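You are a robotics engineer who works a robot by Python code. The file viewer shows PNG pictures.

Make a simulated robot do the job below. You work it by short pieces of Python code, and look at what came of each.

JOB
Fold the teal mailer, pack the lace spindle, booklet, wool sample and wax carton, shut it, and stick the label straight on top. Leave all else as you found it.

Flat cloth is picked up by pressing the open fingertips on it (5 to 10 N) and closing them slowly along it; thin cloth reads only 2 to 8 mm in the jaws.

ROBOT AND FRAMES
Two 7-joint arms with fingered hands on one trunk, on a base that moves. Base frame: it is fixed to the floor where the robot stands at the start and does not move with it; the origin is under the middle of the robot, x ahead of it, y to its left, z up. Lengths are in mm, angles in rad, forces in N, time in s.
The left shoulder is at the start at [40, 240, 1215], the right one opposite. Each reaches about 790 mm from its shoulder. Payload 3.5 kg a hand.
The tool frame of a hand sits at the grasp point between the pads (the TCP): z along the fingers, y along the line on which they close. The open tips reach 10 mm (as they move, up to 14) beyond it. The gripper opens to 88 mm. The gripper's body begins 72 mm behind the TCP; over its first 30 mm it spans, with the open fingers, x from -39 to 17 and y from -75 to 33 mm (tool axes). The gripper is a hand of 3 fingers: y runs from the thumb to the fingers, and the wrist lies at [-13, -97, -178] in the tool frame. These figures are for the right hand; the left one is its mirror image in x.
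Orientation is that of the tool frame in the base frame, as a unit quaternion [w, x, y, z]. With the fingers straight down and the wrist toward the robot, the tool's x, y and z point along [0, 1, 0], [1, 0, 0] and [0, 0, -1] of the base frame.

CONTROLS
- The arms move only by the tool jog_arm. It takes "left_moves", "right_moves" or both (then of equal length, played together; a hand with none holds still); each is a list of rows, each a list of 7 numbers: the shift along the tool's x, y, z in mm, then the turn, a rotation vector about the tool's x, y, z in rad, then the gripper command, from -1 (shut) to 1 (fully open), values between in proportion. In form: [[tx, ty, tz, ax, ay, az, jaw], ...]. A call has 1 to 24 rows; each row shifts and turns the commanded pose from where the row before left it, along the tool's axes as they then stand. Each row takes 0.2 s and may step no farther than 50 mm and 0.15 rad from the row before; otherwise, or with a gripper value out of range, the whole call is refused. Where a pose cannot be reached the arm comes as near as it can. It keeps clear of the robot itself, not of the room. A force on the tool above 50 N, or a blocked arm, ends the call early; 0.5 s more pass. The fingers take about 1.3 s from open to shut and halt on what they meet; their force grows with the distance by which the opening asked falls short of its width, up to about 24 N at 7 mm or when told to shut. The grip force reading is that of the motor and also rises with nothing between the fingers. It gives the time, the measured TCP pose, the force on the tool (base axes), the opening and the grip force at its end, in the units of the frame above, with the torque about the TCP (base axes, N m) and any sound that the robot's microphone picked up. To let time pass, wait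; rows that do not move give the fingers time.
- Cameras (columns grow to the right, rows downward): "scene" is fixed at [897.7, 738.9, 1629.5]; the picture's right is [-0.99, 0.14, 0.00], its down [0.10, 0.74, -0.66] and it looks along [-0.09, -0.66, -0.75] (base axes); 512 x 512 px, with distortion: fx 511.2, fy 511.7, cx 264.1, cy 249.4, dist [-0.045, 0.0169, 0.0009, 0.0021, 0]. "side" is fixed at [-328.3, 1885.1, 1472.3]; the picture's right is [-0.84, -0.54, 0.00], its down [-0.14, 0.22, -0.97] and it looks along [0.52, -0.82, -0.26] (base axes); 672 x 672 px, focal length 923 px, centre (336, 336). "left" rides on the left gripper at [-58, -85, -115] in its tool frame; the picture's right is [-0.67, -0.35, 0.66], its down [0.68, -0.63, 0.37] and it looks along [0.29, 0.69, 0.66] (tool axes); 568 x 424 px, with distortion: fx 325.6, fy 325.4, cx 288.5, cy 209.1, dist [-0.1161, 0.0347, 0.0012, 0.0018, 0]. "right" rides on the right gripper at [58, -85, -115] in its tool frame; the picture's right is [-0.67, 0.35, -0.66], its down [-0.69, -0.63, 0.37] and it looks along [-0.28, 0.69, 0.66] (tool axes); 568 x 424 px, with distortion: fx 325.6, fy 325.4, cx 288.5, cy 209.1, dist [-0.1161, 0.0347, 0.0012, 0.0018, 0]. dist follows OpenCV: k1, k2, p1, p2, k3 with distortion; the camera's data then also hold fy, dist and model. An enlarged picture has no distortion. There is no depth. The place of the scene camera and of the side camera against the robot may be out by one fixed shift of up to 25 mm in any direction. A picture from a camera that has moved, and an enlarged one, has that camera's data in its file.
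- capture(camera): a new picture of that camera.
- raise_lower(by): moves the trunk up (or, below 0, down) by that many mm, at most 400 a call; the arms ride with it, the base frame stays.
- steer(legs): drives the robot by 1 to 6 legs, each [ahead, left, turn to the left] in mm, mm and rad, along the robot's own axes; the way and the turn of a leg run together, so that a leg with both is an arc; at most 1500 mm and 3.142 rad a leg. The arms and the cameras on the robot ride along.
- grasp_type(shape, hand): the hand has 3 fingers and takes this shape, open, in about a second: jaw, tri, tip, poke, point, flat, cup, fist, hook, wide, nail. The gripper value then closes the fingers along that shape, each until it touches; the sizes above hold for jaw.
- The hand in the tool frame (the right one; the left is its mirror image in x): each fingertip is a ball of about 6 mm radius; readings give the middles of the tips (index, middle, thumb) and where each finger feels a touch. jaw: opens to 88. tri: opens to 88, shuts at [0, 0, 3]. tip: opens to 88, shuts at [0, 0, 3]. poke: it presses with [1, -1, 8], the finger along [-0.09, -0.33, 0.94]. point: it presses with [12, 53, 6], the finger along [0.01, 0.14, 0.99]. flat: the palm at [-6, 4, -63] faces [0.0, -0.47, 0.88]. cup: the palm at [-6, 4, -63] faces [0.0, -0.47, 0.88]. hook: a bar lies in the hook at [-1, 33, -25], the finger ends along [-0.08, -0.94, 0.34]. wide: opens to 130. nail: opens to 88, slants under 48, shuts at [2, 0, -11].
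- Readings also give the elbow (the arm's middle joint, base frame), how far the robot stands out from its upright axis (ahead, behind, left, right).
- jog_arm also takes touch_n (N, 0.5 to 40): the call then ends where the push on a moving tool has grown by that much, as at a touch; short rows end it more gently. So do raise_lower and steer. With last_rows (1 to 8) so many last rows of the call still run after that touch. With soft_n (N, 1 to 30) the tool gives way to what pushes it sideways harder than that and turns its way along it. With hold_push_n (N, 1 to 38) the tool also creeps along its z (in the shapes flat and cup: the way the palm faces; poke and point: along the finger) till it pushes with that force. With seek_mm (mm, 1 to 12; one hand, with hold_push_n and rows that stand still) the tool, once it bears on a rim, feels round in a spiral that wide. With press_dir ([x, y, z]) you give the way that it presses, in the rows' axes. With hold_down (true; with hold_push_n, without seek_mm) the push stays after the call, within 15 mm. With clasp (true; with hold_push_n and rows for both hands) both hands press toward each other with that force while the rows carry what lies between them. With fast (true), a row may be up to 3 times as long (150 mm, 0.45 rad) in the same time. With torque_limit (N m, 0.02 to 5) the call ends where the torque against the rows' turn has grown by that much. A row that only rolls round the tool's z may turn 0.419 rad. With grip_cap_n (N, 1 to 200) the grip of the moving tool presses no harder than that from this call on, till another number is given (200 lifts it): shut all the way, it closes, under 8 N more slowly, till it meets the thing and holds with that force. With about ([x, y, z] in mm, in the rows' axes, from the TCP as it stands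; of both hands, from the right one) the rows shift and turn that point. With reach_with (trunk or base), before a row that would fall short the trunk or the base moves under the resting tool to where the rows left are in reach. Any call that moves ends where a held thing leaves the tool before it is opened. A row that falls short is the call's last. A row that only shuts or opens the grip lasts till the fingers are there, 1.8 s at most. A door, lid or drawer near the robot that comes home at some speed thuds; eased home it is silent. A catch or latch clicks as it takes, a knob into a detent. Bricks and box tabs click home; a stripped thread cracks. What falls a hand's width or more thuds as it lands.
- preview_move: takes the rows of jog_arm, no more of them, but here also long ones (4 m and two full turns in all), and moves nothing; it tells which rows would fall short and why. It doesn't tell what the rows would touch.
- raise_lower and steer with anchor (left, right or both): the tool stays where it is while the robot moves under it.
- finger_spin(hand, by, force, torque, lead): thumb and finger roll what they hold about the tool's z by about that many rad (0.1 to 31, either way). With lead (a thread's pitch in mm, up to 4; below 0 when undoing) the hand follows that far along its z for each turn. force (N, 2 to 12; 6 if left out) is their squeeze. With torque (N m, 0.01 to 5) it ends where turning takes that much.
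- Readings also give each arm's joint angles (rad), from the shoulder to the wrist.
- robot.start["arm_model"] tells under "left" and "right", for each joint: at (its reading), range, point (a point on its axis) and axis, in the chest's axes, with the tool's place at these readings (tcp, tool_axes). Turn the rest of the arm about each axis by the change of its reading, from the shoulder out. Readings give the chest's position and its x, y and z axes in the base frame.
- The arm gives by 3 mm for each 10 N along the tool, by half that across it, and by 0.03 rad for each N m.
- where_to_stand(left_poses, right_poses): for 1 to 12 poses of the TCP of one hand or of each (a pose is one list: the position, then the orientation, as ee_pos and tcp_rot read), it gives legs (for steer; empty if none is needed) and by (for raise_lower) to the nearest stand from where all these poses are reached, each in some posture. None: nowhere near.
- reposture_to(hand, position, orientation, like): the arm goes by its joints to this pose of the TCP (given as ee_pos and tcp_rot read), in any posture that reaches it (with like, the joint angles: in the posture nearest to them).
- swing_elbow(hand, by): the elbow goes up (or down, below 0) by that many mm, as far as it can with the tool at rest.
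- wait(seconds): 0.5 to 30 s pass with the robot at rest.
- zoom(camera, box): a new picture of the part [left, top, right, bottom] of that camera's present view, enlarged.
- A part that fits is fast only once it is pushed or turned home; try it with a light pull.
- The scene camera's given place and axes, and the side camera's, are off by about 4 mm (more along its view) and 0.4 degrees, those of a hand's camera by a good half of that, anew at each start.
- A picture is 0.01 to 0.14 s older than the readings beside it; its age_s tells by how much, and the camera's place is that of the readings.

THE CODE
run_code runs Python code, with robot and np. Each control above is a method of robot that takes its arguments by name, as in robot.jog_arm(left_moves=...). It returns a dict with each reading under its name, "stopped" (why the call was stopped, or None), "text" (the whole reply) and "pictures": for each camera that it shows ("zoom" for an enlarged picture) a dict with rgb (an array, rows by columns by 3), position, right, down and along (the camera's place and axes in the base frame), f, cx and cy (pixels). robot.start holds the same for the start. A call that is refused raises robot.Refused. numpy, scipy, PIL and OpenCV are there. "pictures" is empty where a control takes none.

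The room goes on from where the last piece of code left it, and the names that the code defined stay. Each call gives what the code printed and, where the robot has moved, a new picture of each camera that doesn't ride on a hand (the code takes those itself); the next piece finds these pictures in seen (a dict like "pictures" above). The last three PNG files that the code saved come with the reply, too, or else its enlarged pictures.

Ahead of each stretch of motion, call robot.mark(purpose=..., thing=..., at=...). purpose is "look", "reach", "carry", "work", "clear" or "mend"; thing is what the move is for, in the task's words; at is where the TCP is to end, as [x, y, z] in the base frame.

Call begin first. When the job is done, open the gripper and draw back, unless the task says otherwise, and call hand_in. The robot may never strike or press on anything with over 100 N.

Request:
begin()

```text
The code runs in /workdir/runs/start0.
t: 0.0
left_ee_pos: [449.4, 129.0, 968.4]
left_tcp_rot: [-0.002, 0.708, 0.707, 0.0]
left_contact_force: [-0.4, 1.1, 0.0]
left_torque: [0.01, 0.01, 0.02]
left_grip_width: 87.6
left_finger_force: 0.1
left_shape: jaw
left_fingertips: [[-5.2, 48.7, 2.0], [9.1, 50.0, 2.8], [0.6, -50.6, 0.7]]
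left_joint angles: [0.412, -0.155, -0.126, 2.143, 0.6, -2.321, 0.965]
left_elbow: [153.7, 179.9, 940.2]
right_ee_pos: [508.3, -257.0, 991.9]
right_tcp_rot: [0.0, 0.706, 0.708, -0.001]
right_contact_force: [0.2, -0.2, 0.9]
right_torque: [0.03, -0.03, 0.0]
right_grip_width: 87.5
right_finger_force: 0.0
right_shape: jaw
right_fingertips: [[5.1, 49.5, 1.3], [-8.5, 49.5, 2.5], [0.8, -50.4, 1.0]]
right_joint angles: [0.571, 0.115, 0.209, 1.983, 0.927, -2.311, 0.833]
right_elbow: [210.0, -263.0, 965.3]
trunk travel left (down, up): [-292.0, 163.0]
robot x, y, heading: [2.4, -1.0, 0.0]
stands out: [572.0, 230.0, 307.0, 328.0]
chest position: [-5.8, -0.7, 1215.8]
chest axes: [[0.9973, 0.0, -0.0741], [0.0, 1.0, 0.0005], [0.0741, -0.0005, 0.9973]]
at 0 s; pictures: scene, side
```

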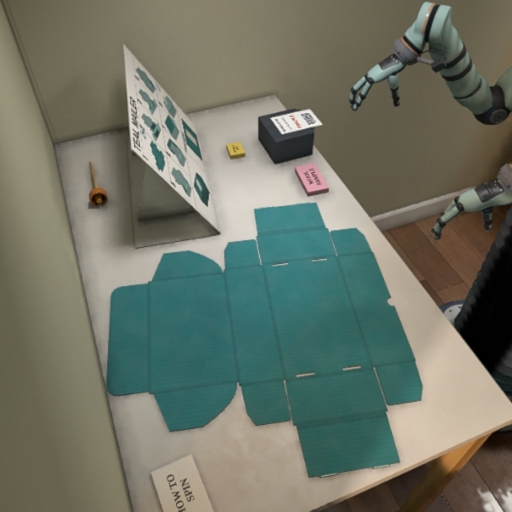

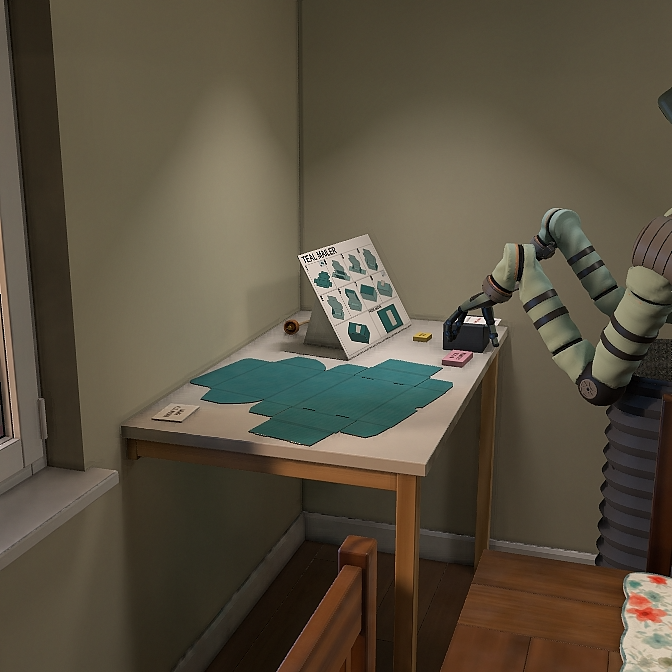

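```python
import numpy as np, cv2, json
from PIL import Image
print(robot.start.keys())
for k,v in robot.start['pictures'].items():
    print(k, {a:(b if a!='rgb' else b.shape) for a,b in v.items()})
print(robot.start['arm_model'])
r=robot.zoom(camera='side', box=[290,225,430,365])
Image.fromarray(r['pictures']['zoom']['rgb']).save('z1.png')
print({a:(b if a!='rgb' else b.shape) for a,b in r['pictures']['zoom'].items()})
print(r['text'])
```

```text
dict_keys(['stopped', 'text', 't', 'left_ee_pos', 'left_tcp_rot', 'left_contact_force', 'left_torque', 'left_grip_width', 'left_finger_force', 'left_shape', 'left_fingertips', 'left_joint angles', 'left_elbow', 'right_ee_pos', 'right_tcp_rot', 'right_contact_force', 'right_torque', 'right_grip_width', 'right_finger_force', 'right_shape', 'right_fingertips', 'right_joint angles', 'right_elbow', 'trunk travel left (down, up)', 'robot x, y, heading', 'stands out', 'chest position', 'chest axes', 'pictures', 'arm_model'])
scene {'position': array([ 897.7,  738.9, 1629.5]), 'right': array([-0.9906,  0.137 ,  0.    ]), 'down': array([ 0.1025,  0.7408, -0.6638]), 'along': array([-0.091 , -0.6576, -0.7479]), 'f': 511.2, 'cx': 264.1, 'cy': 249.4, 'fy': 511.7, 'dist': array([-0.045 ,  0.0169,  0.0009,  0.0021,  0.    ]), 'model': 'radial', 'age_s': 0.106, 'rgb': (512, 512, 3)}
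right {'position': array([ 423.5, -198.3, 1107.1]), 'right': array([ 0.3489, -0.6707,  0.6545]), 'down': array([-0.6302, -0.6849, -0.3659]), 'along': array([ 0.6937, -0.2848, -0.6616]), 'f': 325.6, 'cx': 288.5, 'cy': 209.1, 'fy': 325.4, 'dist': array([-0.1161,  0.0347,  0.0012,  0.0018,  0.    ]), 'model': 'radial', 'age_s': 0.109, 'rgb': (424, 568, 3)}
left {'position': array([ 364.1,   70.2, 1084.4]), 'right': array([-0.3493, -0.669 , -0.6561]), 'down': array([-0.6296,  0.6862, -0.3644]), 'along': array([ 0.694 ,  0.2858, -0.6608]), 'f': 325.6, 'cx': 288.5, 'cy': 209.1, 'fy': 325.4, 'dist': array([-0.1161,  0.0347,  0.0012,  0.0018,  0.    ]), 'model': 'radial', 'age_s': 0.089, 'rgb': (424, 568, 3)}
side {'position': array([-328.3, 1885.1, 1472.3]), 'right': array([-0.8443, -0.5359,  0.    ]), 'down': array([-0.1397,  0.2201, -0.9654]), 'along': array([ 0.5173, -0.8151, -0.2607]), 'f': 923.2, 'cx': 336.0, 'cy': 336.0, 'age_s': 0.109, 'rgb': (672, 672, 3)}
{'left': {'at': [0.41277, -0.15516, -0.12479, 2.14309, 0.5997, -2.32164, 0.96482], 'range': [[-1.15192, 2.96706], [-0.40143, 2.56563], [-2.56563, 2.56563], [0.03491, 2.51327], [-2.86234, 2.86234], [-2.86234, 2.86234], [-3.00197, 3.00197]], 'point': [[37.2, 173.6, 1.0], [45.2, 240.5, 2.6], [77.9, 224.5, -80.1], [179.9, 180.2, -261.5], [252.7, 162.5, -201.6], [359.3, 142.1, -40.4], [395.6, 142.1, -81.7]], 'axis': [[0.0006, -0.9555, -0.2951], [0.9151, -0.1184, 0.3853], [-0.3624, 0.1773, 0.915], [-0.2892, -0.9547, 0.0704], [-0.5486, 0.105, -0.8295], [-0.8646, -0.4937, -0.0937], [-0.6598, -0.0004, 0.7515]], 'slides': [False, False, False, False, False, False, False], 'tcp': [469.2, 129.5, -210.5], 'tool_axes': [[-0.0006, 1.0, 0.0], [0.9972, 0.0006, 0.0747], [0.0747, 0.0, -0.9972]]}, 'right': {'at': [0.57142, 0.11572, 0.20909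, 1.98357, 0.92694, -2.31116, 0.83182], 'range': [[-1.15192, 2.96706], [-0.40143, 2.56563], [-2.56563, 2.56563], [0.03491, 2.51327], [-2.86234, 2.86234], [-2.86234, 2.86234], [-3.00197, 3.00197]], 'point': [[37.2, -172.4, 1.1], [47.9, -238.9, 4.2], [96.1, -245.2, -71.9], [232.9, -261.3, -234.1], [307.8, -265.1, -174.3], [416.1, -268.2, -12.9], [452.4, -268.2, -54.2]], 'axis': [[-0.0007, -0.9552, 0.296], [-0.84, -0.16, -0.5185], [0.5335, -0.0697, -0.8429], [-0.0778, -0.9964, 0.0332], [0.5575, -0.0159, 0.83], [0.8109, -0.5834, 0.0468], [0.66, -0.0004, -0.7513]], 'slides': [False, False, False, False, False, False, False], 'tcp': [526.1, -255.6, -183.0], 'tool_axes': [[0.0001, 1.0, -0.0004], [0.9972, -0.0001, 0.0749], [0.0749, -0.0004, -0.9972]]}}
{'position': array([-328.3, 1885.1, 1472.3]), 'right': array([-0.8443, -0.5359,  0.    ]), 'down': array([-0.1397,  0.2201, -0.9654]), 'along': array([ 0.5173, -0.8151, -0.2607]), 'f': 4431.1, 'cx': 220.8, 'cy': 532.8, 'age_s': 0.109, 'rgb': (672, 672, 3)}
4.80 times; it has an f, cx and cy of its own
at 0 s; pictures: z1.png
```

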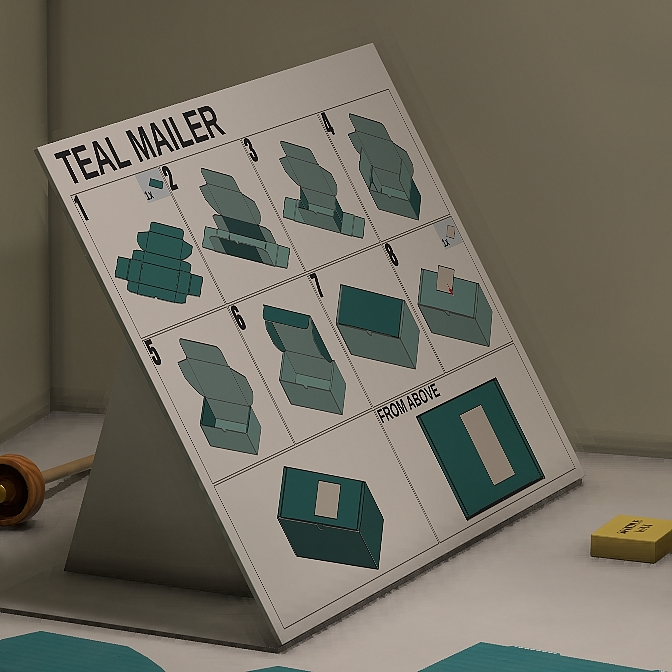

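```python
def save(p,name,scale=1):
    im=Image.fromarray(p['rgb'] if isinstance(p,dict) else p)
    if scale!=1: im=im.resize((int(im.width*scale),int(im.height*scale)),Image.LANCZOS)
    im.save(name)
S=robot.start['pictures']
save(S['left'],'l.png',1.5); save(S['right'],'r.png',1.5)
```

```text
at 0 s; pictures: l.png, r.png
```

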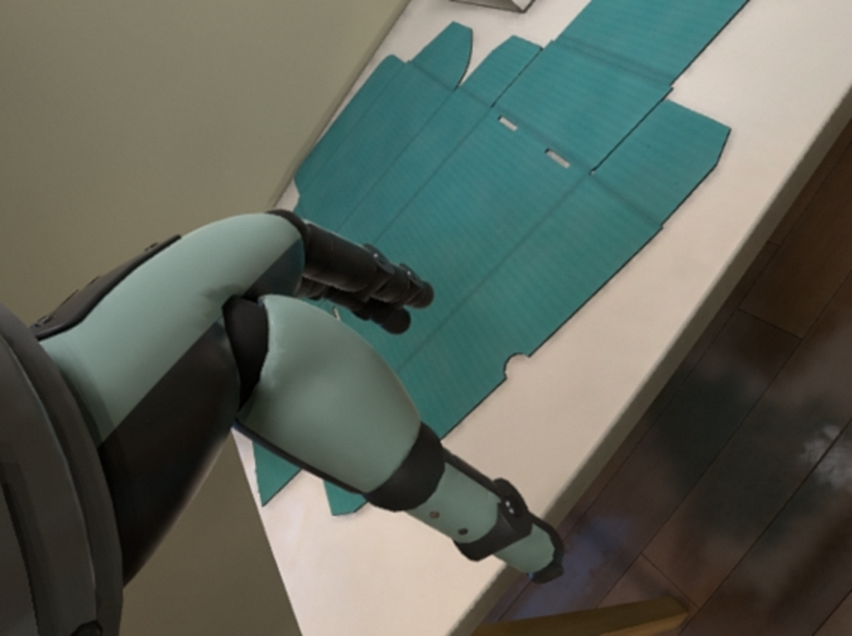

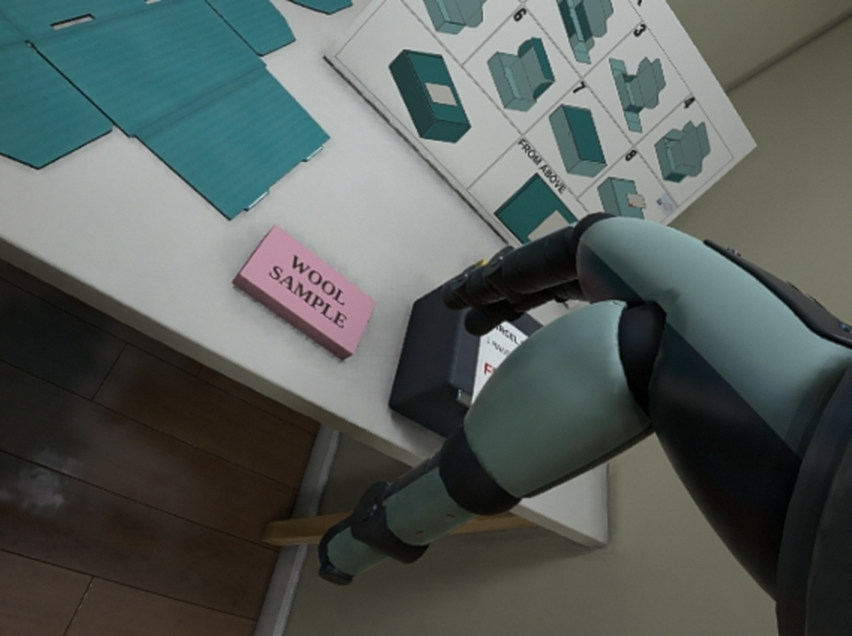

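```python
def zoom(cam,box,name=None,scale=1):
    r=robot.zoom(camera=cam, box=box)
    p=r['pictures']['zoom']
    if name: save(p,name,scale)
    return p
a=zoom('side',[305,245,385,325],'z1.png',1.5)
b=zoom('side',[325,275,405,355],'z2.png',1.5)
c=zoom('right',[250,0,510,170],'z3.png',1.6)
print(c['rgb'].shape)
```

```text
(421, 568, 3)
at 0 s; pictures: z1.png, z2.png, z3.png
```

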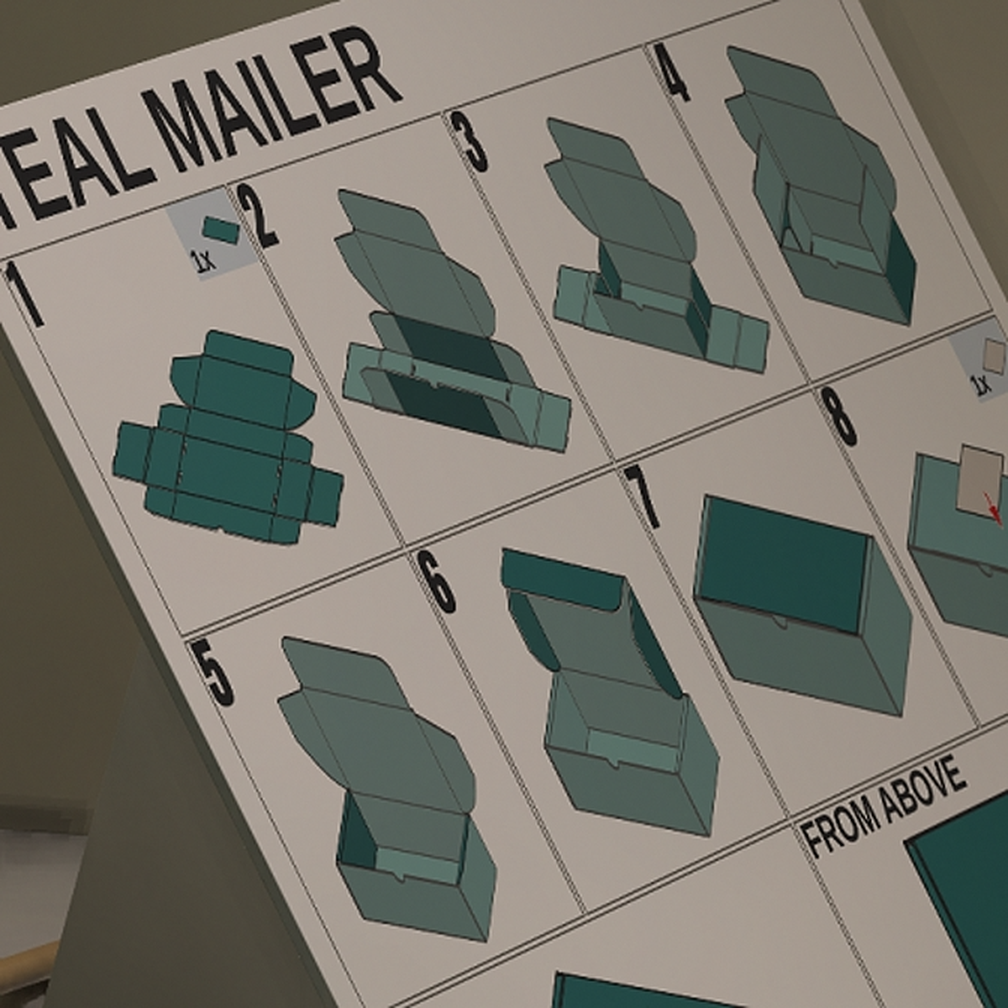

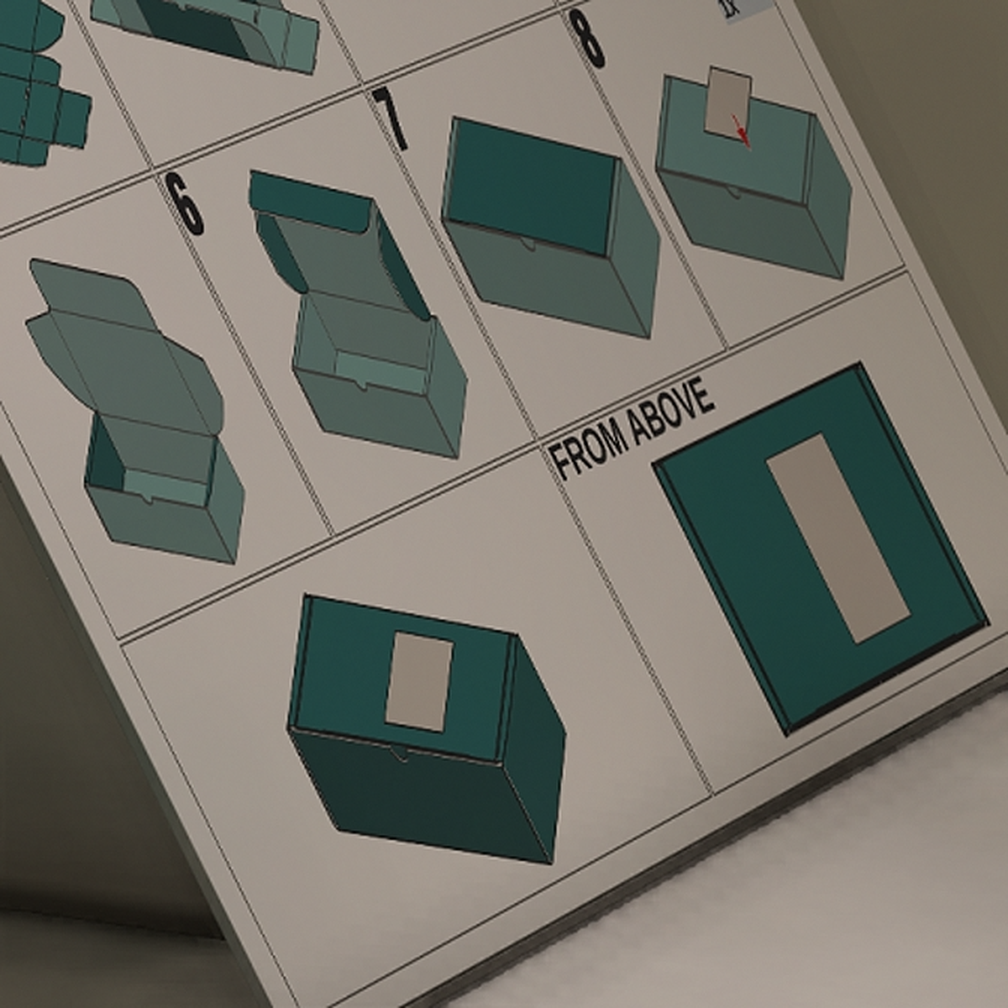

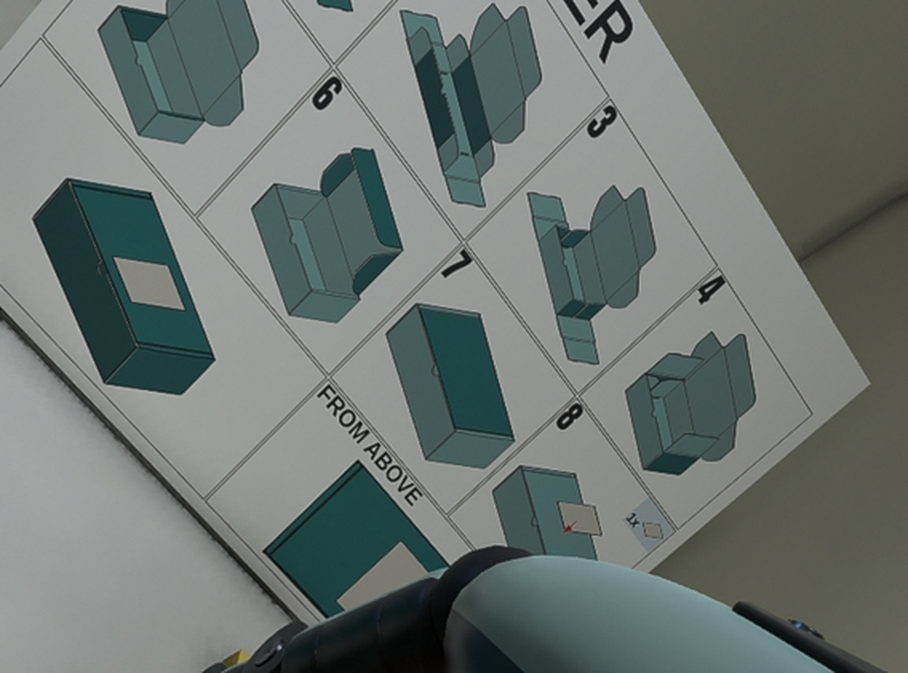

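```python
def ray(p,uv):
    u,v=uv
    fx=p['f']; fy=p.get('fy',fx)
    if 'dist' in p and p['dist'] is not None:
        K=np.array([[fx,0,p['cx']],[0,fy,p['cy']],[0,0,1.]])
        x,y=cv2.undistortPointsIter(np.array([[[u,v]]],float),K,np.array(p['dist'],float),None,None,(3,50,1e-9))[0,0]
    else:
        x=(u-p['cx'])/fx; y=(v-p['cy'])/fy
    d=np.array(p['along'])+x*np.array(p['right'])+y*np.array(p['down'])
    return np.array(p['position'],float), d/np.linalg.norm(d)
def proj(p,P):
    P=np.atleast_2d(np.array(P,float))-np.array(p['position'])
    X=np.c_[P@p['right'],P@p['down'],P@p['along']]
    x=X[:,0]/X[:,2]; y=X[:,1]/X[:,2]
    if 'dist' in p and p['dist'] is not None:
        k1,k2,p1,p2,k3=p['dist']; r2=x*x+y*y
        g=1+k1*r2+k2*r2**2+k3*r2**3
        x,y=x*g+2*p1*x*y+p2*(r2+2*x*x), y*g+p1*(r2+2*y*y)+2*p2*x*y
    return np.c_[p['f']*x+p['cx'], p.get('fy',p['f'])*y+p['cy']]
def onz(p,uv,z):
    o,d=ray(p,uv); return o+d*(z-o[2])/d[2]
def tri(*obs):
    A=np.zeros((3,3)); b=np.zeros(3); R=[]
    for p,uv in obs:
        o,d=ray(p,uv); M=np.eye(3)-np.outer(d,d); A+=M; b+=M@o; R.append((M,o))
    X=np.linalg.solve(A,b)
    return X,[round(float(np.linalg.norm(M@(X-o))),1) for M,o in R]
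np.set_printoptions(precision=2,suppress=True,linewidth=160)
Z1=zoom('scene',[90,170,440,512],'z1.png',2)
Z2=zoom('scene',[215,90,345,220],'z2.png',2)
Z3=zoom('scene',[60,140,150,230],'z3.png',1.5)
print(Z1['rgb'].shape)
```

```text
(512, 512, 3)
at 0 s; pictures: z1.png, z2.png, z3.png
```

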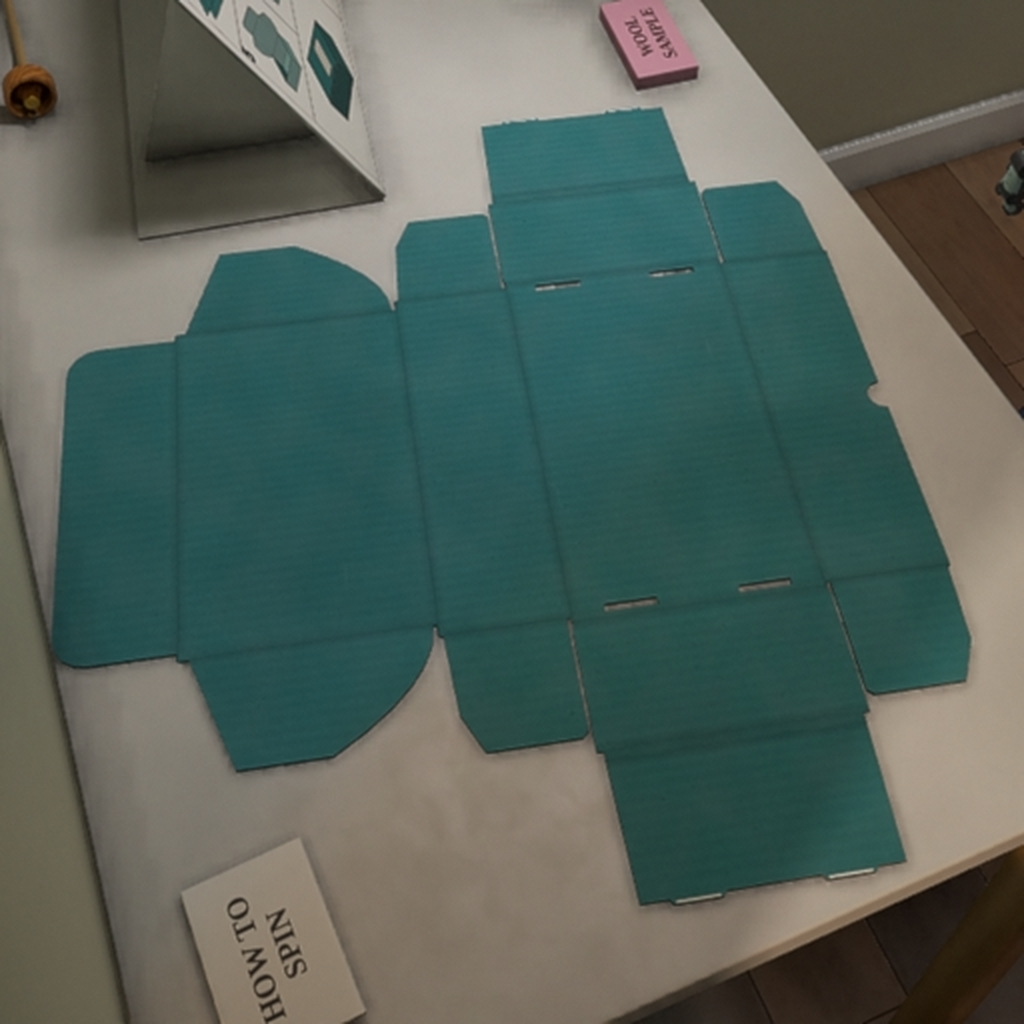

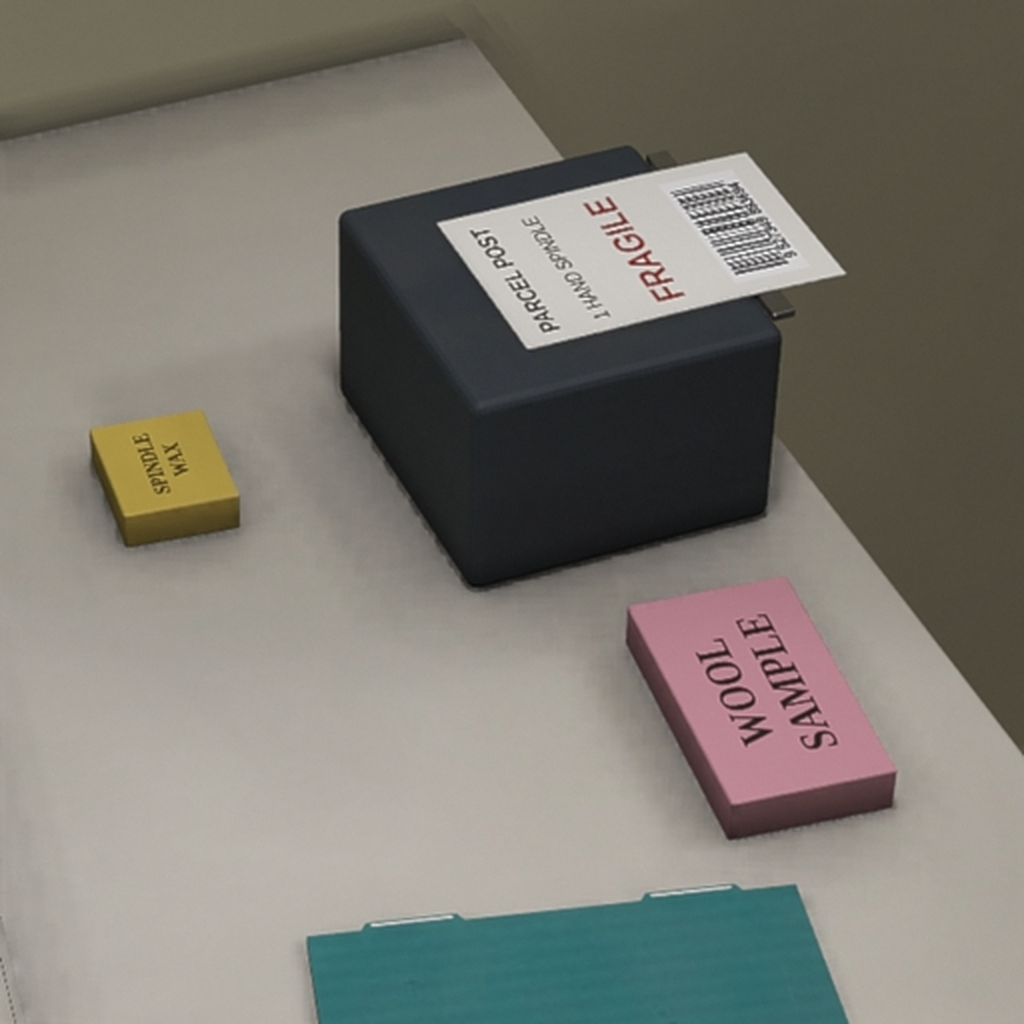

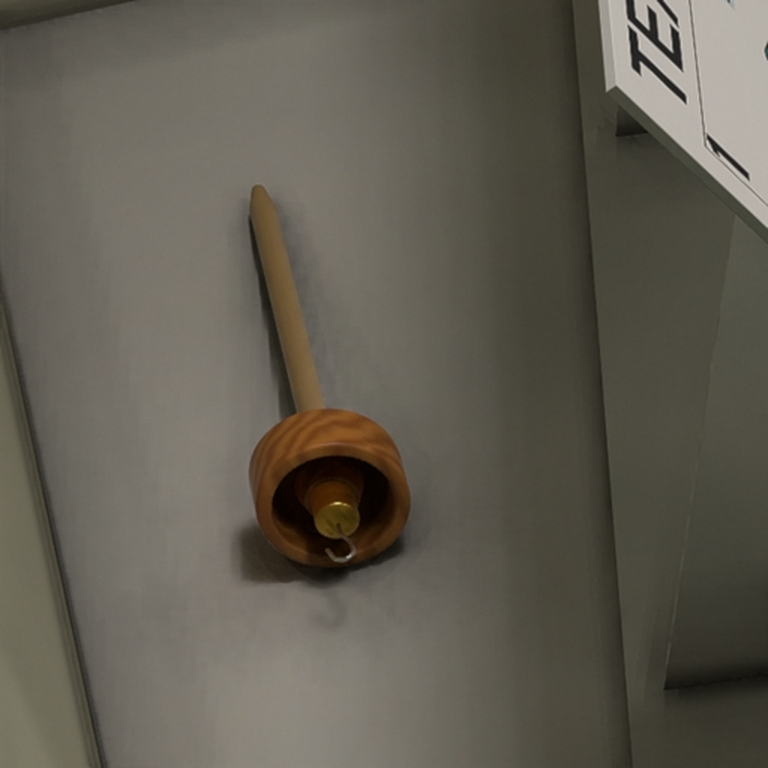

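```python
ZL=zoom('left',[230,0,500,270],'z1.png',2)
ZR=zoom('right',[0,0,270,270],'z2.png',2)
ZS=zoom('side',[140,300,480,460],'z3.png',2)
for z in (ZL,ZR,ZS,Z1): print(z['rgb'].shape,z['f'],z['cx'],z['cy'],z['along'])
```

```text
(421, 568, 3) 470.5 163.1 329.1 [ 0.69  0.29 -0.66]
(421, 568, 3) 457.8 455.0 328.2 [ 0.69 -0.28 -0.66]
(672, 672, 3) 1824.6 387.4 249.0 [ 0.52 -0.82 -0.26]
(512, 512, 3) 737.2 255.6 121.6 [-0.09 -0.66 -0.75]
at 0 s; pictures: z1.png, z2.png, z3.png
```

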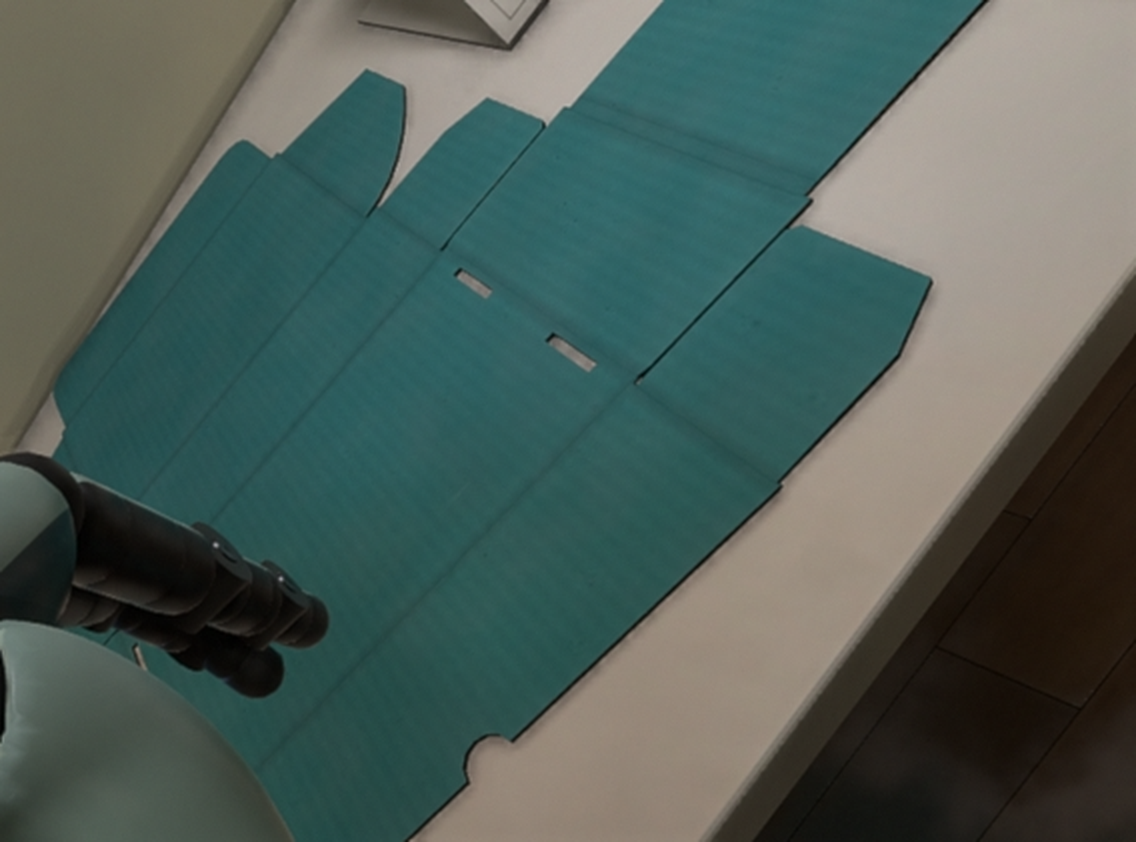

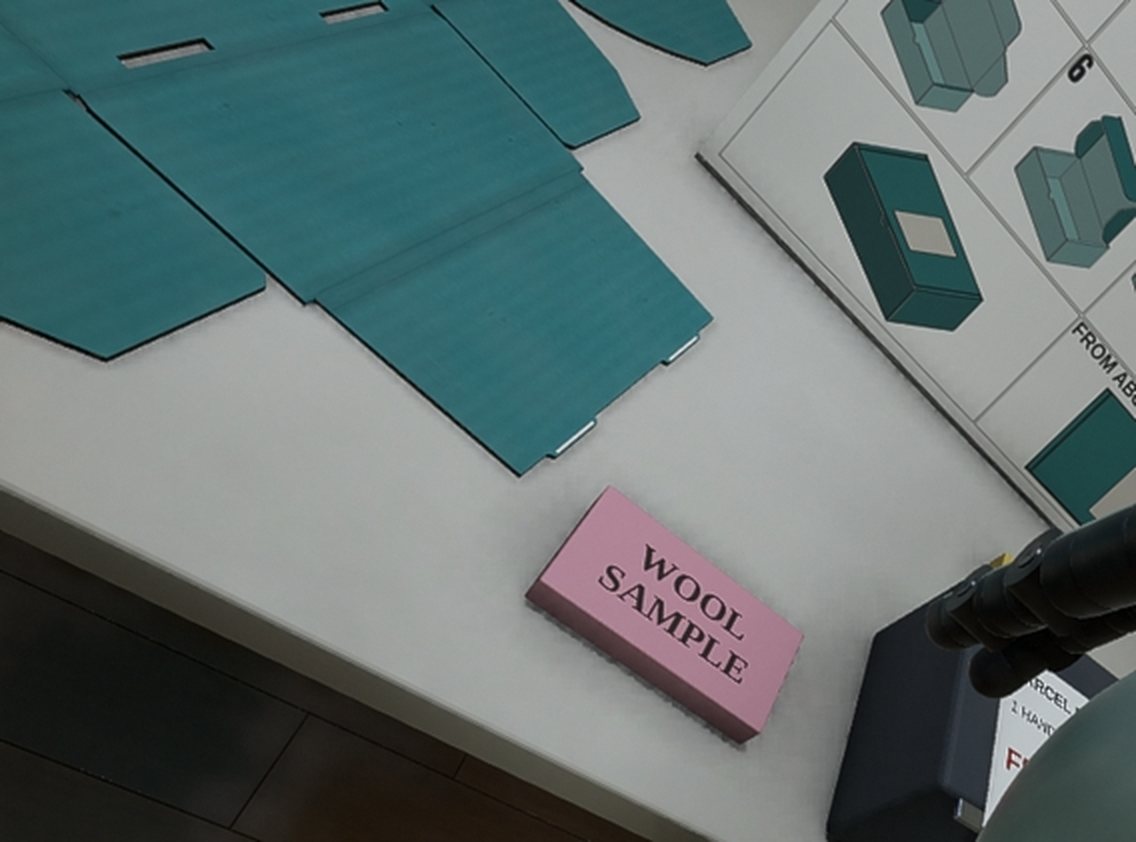

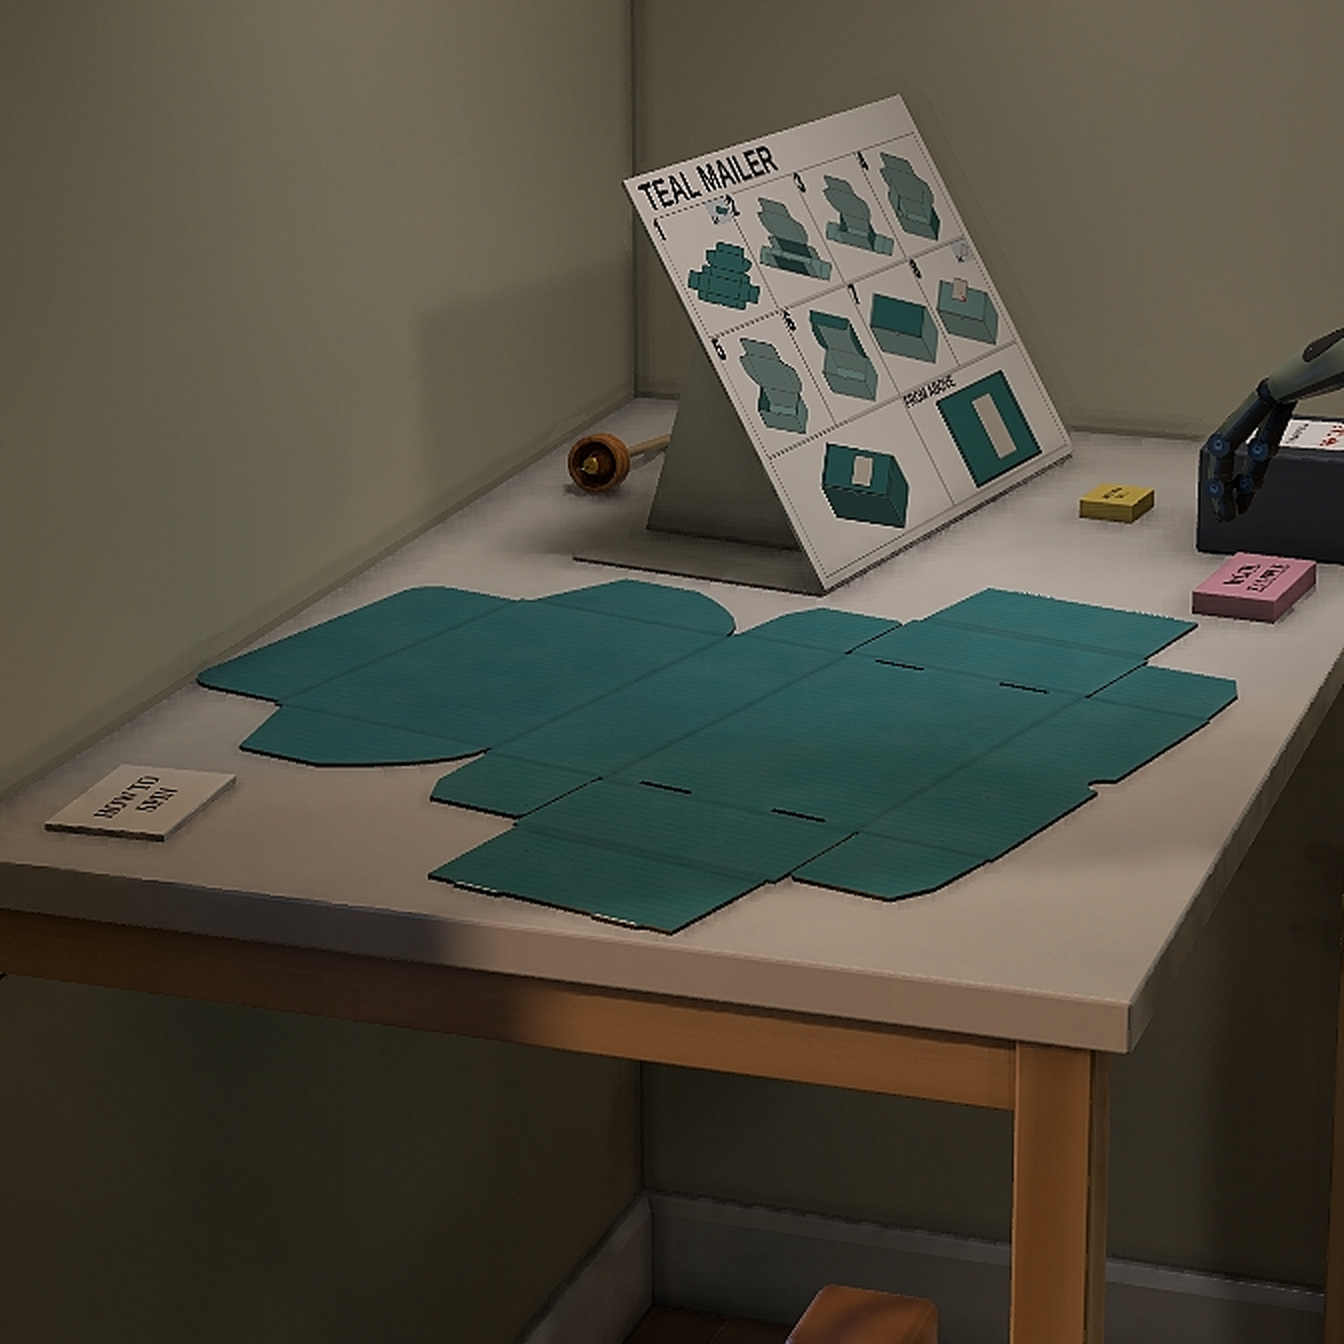

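```python
F={'ear_fr':((931,279),(106,357),(777,181),(1236,682)),
'side_f':((812,200),(305,302),(696,182),(1147,661)),
'side_b':((563,108),(583,169),(489,205),None),
'slot1':((571,352),(166,53),(671,272),(1023,688)),
'slot2':((473,283),(353,12),(558,286),(899,665)),
'slit':((637,381),(68,92),(722,262),(1087,696)),
'ear_br':((488,98),(638,117),(409,223),None),
'lf1':((366,69),(750,44),(220,255),(620,579)),
'lf2':((405,86),(707,64),(295,247),(697,591))}
h=lambda a:(a[0]/2,a[1]/2)
for k,(l,r_,s,sd) in F.items():
    X,e=tri((ZL,h(l)),(ZR,h(r_)))
    Y=onz(Z1,h(s),X[2])
    print(k,X,e,'scene',Y-X, 'side', None if sd is None else (onz(ZS,h(sd),X[2])-X, tri((Z1,h(s)),(ZS,h(sd)))))
```

```text
ear_fr [582.66 -55.82 804.23] [1.6, 1.6] scene [ 1.04 33.35  0.  ] side (array([-39.53,  58.49,   0.  ]), (array([571.  , -48.94, 781.64]), [5.1, 5.1]))
side_f [646.47 -64.34 803.85] [1.8, 1.8] scene [-0.26 33.95  0.  ] side (array([-39.84,  57.49,   0.  ]), (array([635.53, -56.64, 781.93]), [5.2, 5.2]))
side_b [814.08 -60.4  802.92] [1.4, 1.4] scene [-5.45 31.36  0.  ] side None
slot1 [683.66  26.56 804.57] [1.6, 1.6] scene [ 1.15 31.16 -0.  ] side (array([-40.1 ,  54.64,   0.  ]), (array([674.64,  33.1 , 782.09]), [5.9, 5.9]))
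slot2 [769.79  28.58 804.77] [1.5, 1.5] scene [-0.52 31.17  0.  ] side (array([-42.39,  54.  ,   0.  ]), (array([761.36,  34.71, 782.2 ]), [6.3, 6.3]))
slit [643.6   20.45 804.68] [1.4, 1.4] scene [ 1.84 32.99  0.  ] side (array([-38.99,  54.21,   0.  ]), (array([633.8 ,  28.47, 782.53]), [6.3, 6.3]))
ear_br [873.71 -49.41 805.11] [1.7, 1.7] scene [-2.5  32.61  0.  ] side None
lf1 [1018.55  -34.4   805.46] [1.6, 1.6] scene [-5.46 30.75  0.  ] side (array([-46.83,  58.21,   0.  ]), (array([1013.39,  -28.47,  783.43]), [4.8, 4.8]))
lf2 [963.29 -36.51 804.17] [2.2, 2.2] scene [-5.56 31.37  0.  ] side (array([-46.35,  52.69,   0.  ]), (array([955.41, -31.45, 782.53]), [6.5, 6.5]))
at 0 s; pictures: none, as the robot has not moved
```

```python
from scipy.optimize import least_squares
from scipy.spatial.transform import Rotation as Rot
def corr(p,dp,dr):
    q=dict(p); R=Rot.from_rotvec(dr).as_matrix()
    q['position']=np.array(p['position'])+dp
    for k in('right','down','along'): q[k]=R@np.array(p[k])
    return q
F2=dict(F)
F2.update({
'notch_r':((513,740),None,(877,383),(1113,781)),
'notch_l':((467,783),None,(888,406),(1097,795)),
'fw_r':((781,486),None,(827,251),(1209,720)),
'in_r_f':(None,(519,474),(662,108),(1197,623)),
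'in_r_b':(None,(713,320),(482,128),(989,588)),
'in_l_f':(None,None,(906,860),(671,931)),
'in_l_b':(None,None,(639,905),(429,875)),
'ear_fl':(None,None,(967,681),(888,898)),
'ear_bl':(None,None,(487,752),(430,796)),
'lfl':(None,None,(237,770),(240,746)),
'slotl1':(None,None,(765,584),(798,815)),
'slotl2':(None,None,(631,603),(666,787)),
})
keys=list(F2); cams=[ZL,ZR,Z1,ZS]
X0=[]
for k in keys:
    X0.append(onz(Z1,h(F2[k][2]),782)[:2]+[9,-7])
def unpack(x):
    z=x[0]; sh=x[1:4]; C=x[4:28].reshape(4,6); P=x[28:].reshape(-1,2)
    cs=[corr(c,C[i,:3]+(sh if i>=2 else 0),C[i,3:]) for i,c in enumerate(cams)]
    return z,sh,C,P,cs
def res(x):
    z,sh,C,P,cs=unpack(x); r=[]
    for j,k in enumerate(keys):
        for i in range(4):
            if F2[k][i] is not None: r+=list((proj(cs[i],[*P[j],z])[0]-h(F2[k][i]))/0.7)
    for i in range(4):
        s=0.55 if i<2 else 1
        r+=list(C[i,:3]/(2.5*s))+list(C[i,3:]/(0.0045*s))
    r+=list(sh/20)
    return np.array(r)
x0=np.r_[804,9,-7,22,np.zeros(24),np.array(X0).ravel()]
sol=least_squares(res,x0,x_scale=np.r_[1,1,1,1,np.tile([1,1,1,.002,.002,.002],4),np.ones(2*len(keys))])
zB,sh,C,P,cs=unpack(sol.x)
print(zB,sh,'\n',C[:,:3],'\n',np.degrees(C[:,3:]),np.sqrt(np.mean(sol.fun**2)))
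for k,p in zip(keys,P): print(k,p)
CORR={'scene':(C[2,:3]+sh,C[2,3:]),'side':(C[3,:3]+sh,C[3,3:])}
def fix(p,cam): return corr(p,*CORR[cam])
def ortho(p,z,x0,x1,y0,y1,s=1.0):
    # picture: up = +x, left = +y
    xs=np.arange(x1,x0,-1/s); ys=np.arange(y1,y0,-1/s)
    Y,X=np.meshgrid(ys,xs)
    uv=proj(p,np.c_[X.ravel(),Y.ravel(),np.full(X.size,z)])-0.5
    im=cv2.remap(p['rgb'],uv[:,0].reshape(X.shape).astype(np.float32),uv[:,1].reshape(X.shape).astype(np.float32),cv2.INTER_CUBIC)
    return im
def grid(im,x0,x1,y0,y1,s,step=50):
    im=im.copy()
    for x in range(int(np.ceil(x0/step))*step,int(x1),step):
        r_=int(round((x1-x)*s)); cv2.line(im,(0,r_),(12,r_),(255,255,0),1); cv2.putText(im,str(x),(14,r_+4),0,0.4,(255,255,0),1)
        for y in range(int(np.ceil(y0/step))*step,int(y1),step):
            c_=int(round((y1-y)*s)); cv2.drawMarker(im,(c_,r_),(255,255,0),cv2.MARKER_CROSS,5,1)
    for y in range(int(np.ceil(y0/step))*step,int(y1),step):
        c_=int(round((y1-y)*s)); cv2.putText(im,str(y),(c_-12,12),0,0.4,(255,255,0),1)
    return im
Sc=fix(S['scene'],'scene')
save(grid(ortho(Sc,zB,480,1250,-650,580,1.1),480,1250,-650,580,1.1),'z1.png')
save(grid(ortho(cs[2],zB,540,1200,-200,520,1.8),540,1200,-200,520,1.8),'z2.png')
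```

```text
803.4514005365806 [  2.1  -12.95  15.56] 
 [[ 0.67  0.37  0.99]
 [-0.68 -0.31 -1.07]
 [-1.51 -1.84 -0.33]
 [ 1.54  1.64  0.57]] 
 [[ 0.02 -0.02  0.02]
 [-0.06  0.05  0.  ]
 [-0.08  0.08  0.42]
 [-0.07  0.07  0.36]] 0.5398394149079335
ear_fr [582.9  -56.09]
side_f [646.71 -64.45]
side_b [812.9  -60.47]
slot1 [684.42  26.68]
slot2 [770.78  28.77]
slit [644.25  20.58]
ear_br [875.74 -49.3 ]
lf1 [1022.17  -33.95]
lf2 [964.11 -36.32]
notch_r [560.79 144.11]
notch_l [559.69 167.17]
fw_r [563.03  20.24]
in_r_f [ 655.93 -150.97]
in_r_b [ 807.17 -148.47]
in_l_f [641.82 465.78]
in_l_b [792.87 469.7 ]
ear_fl [573.37 368.48]
ear_bl [865.75 374.31]
lfl [1010.48  366.18]
slotl1 [678.48 289.07]
slotl2 [764.75 290.89]
at 0 s; pictures: z1.png, z2.png
```

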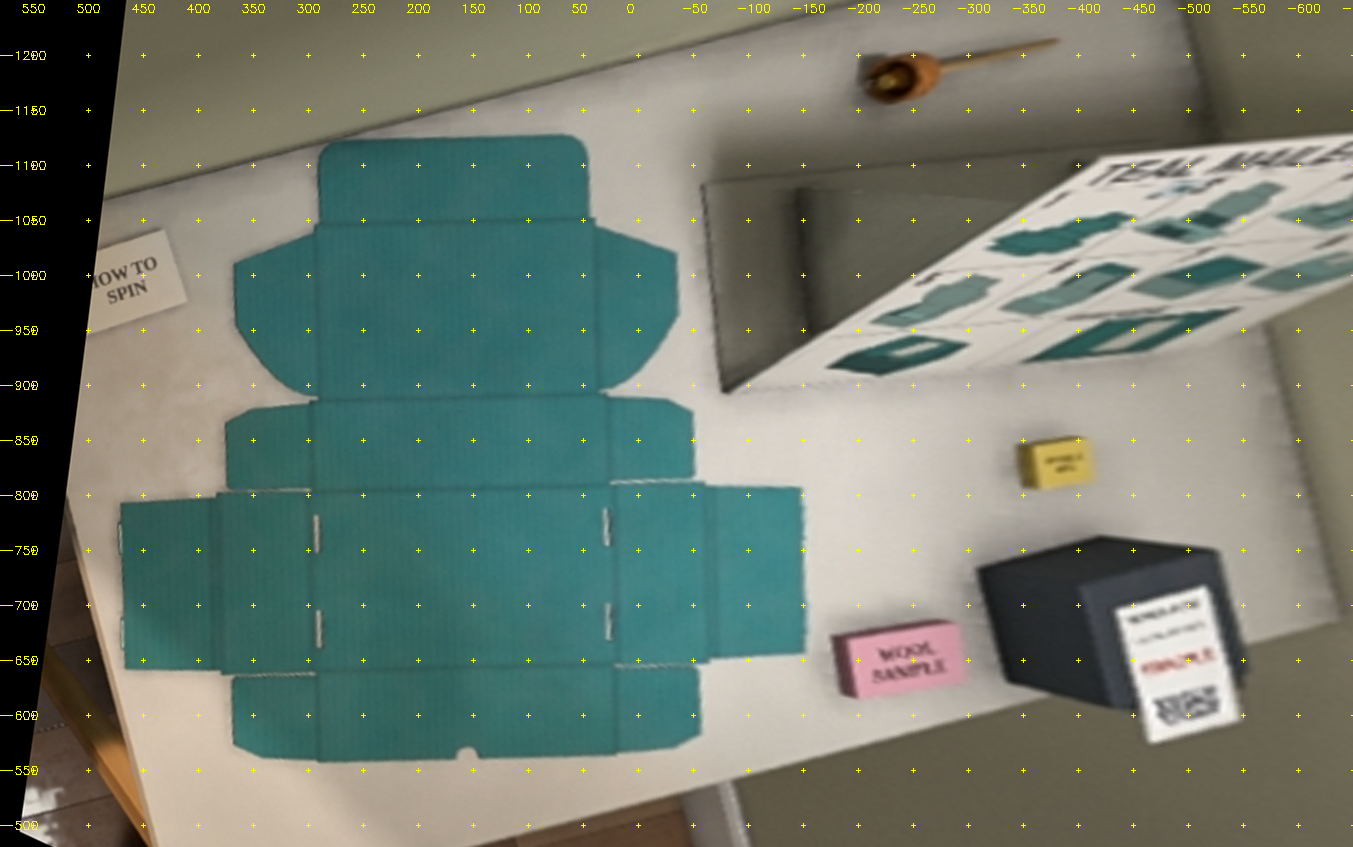

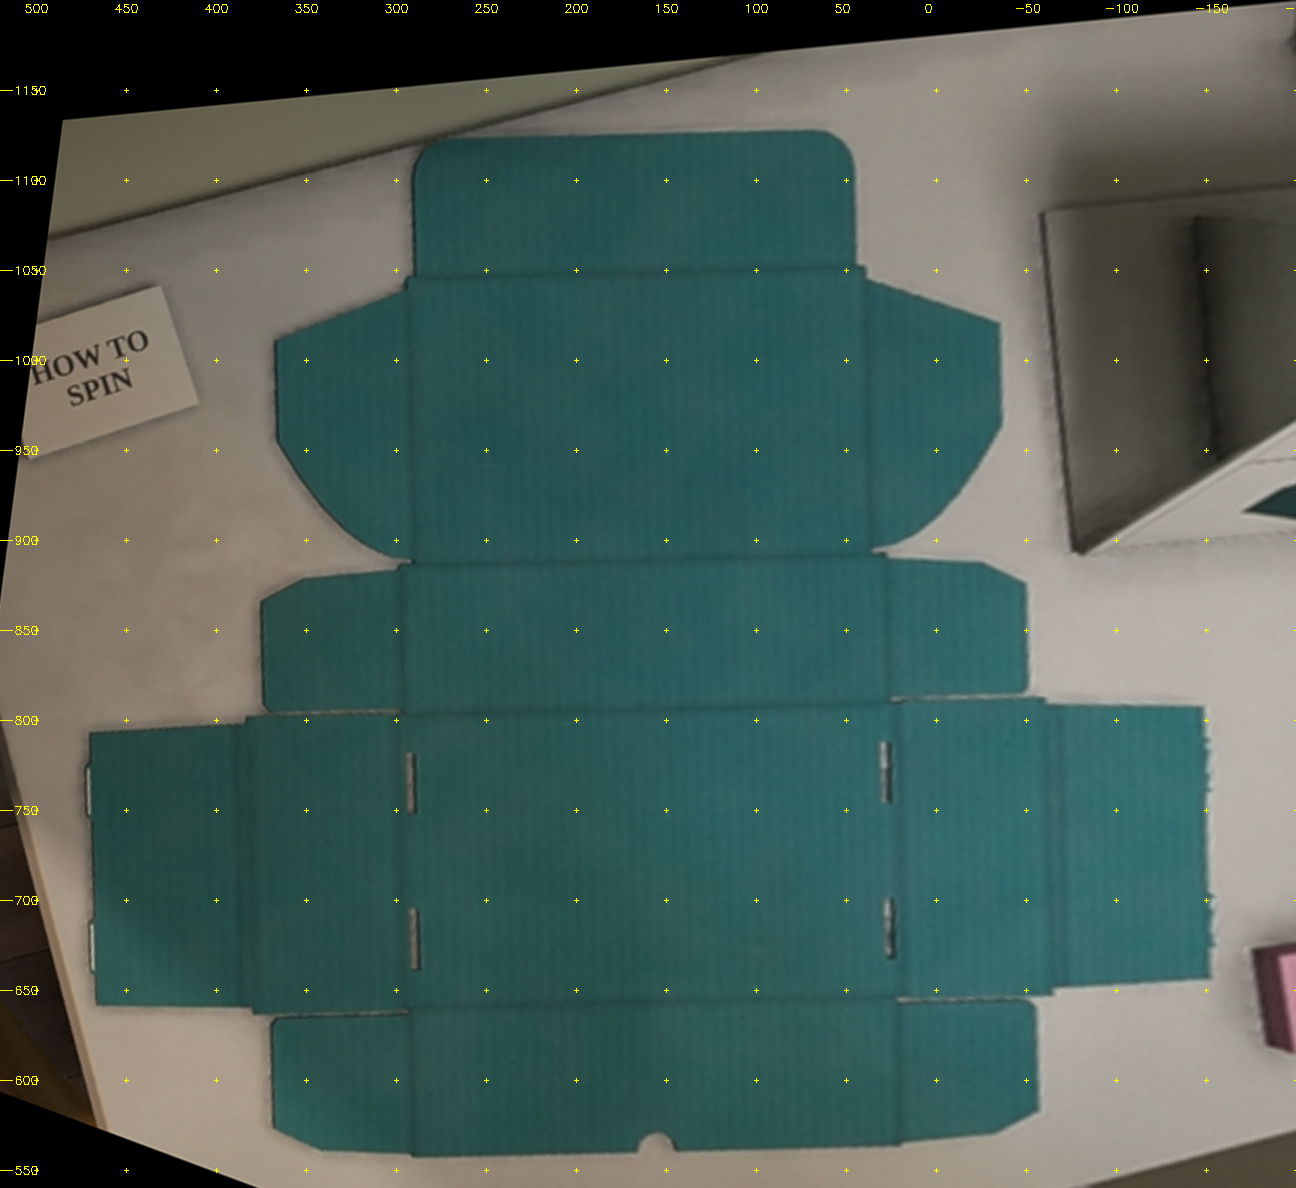

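```python
a=zoom('left',[400,40,490,130],'z1.png',2)
b=zoom('side',[235,400,345,460],'z2.png',1.8)
c=zoom('side',[430,230,570,370],'z3.png',1.5)
```

```text
at 0 s; pictures: z1.png, z2.png, z3.png
```

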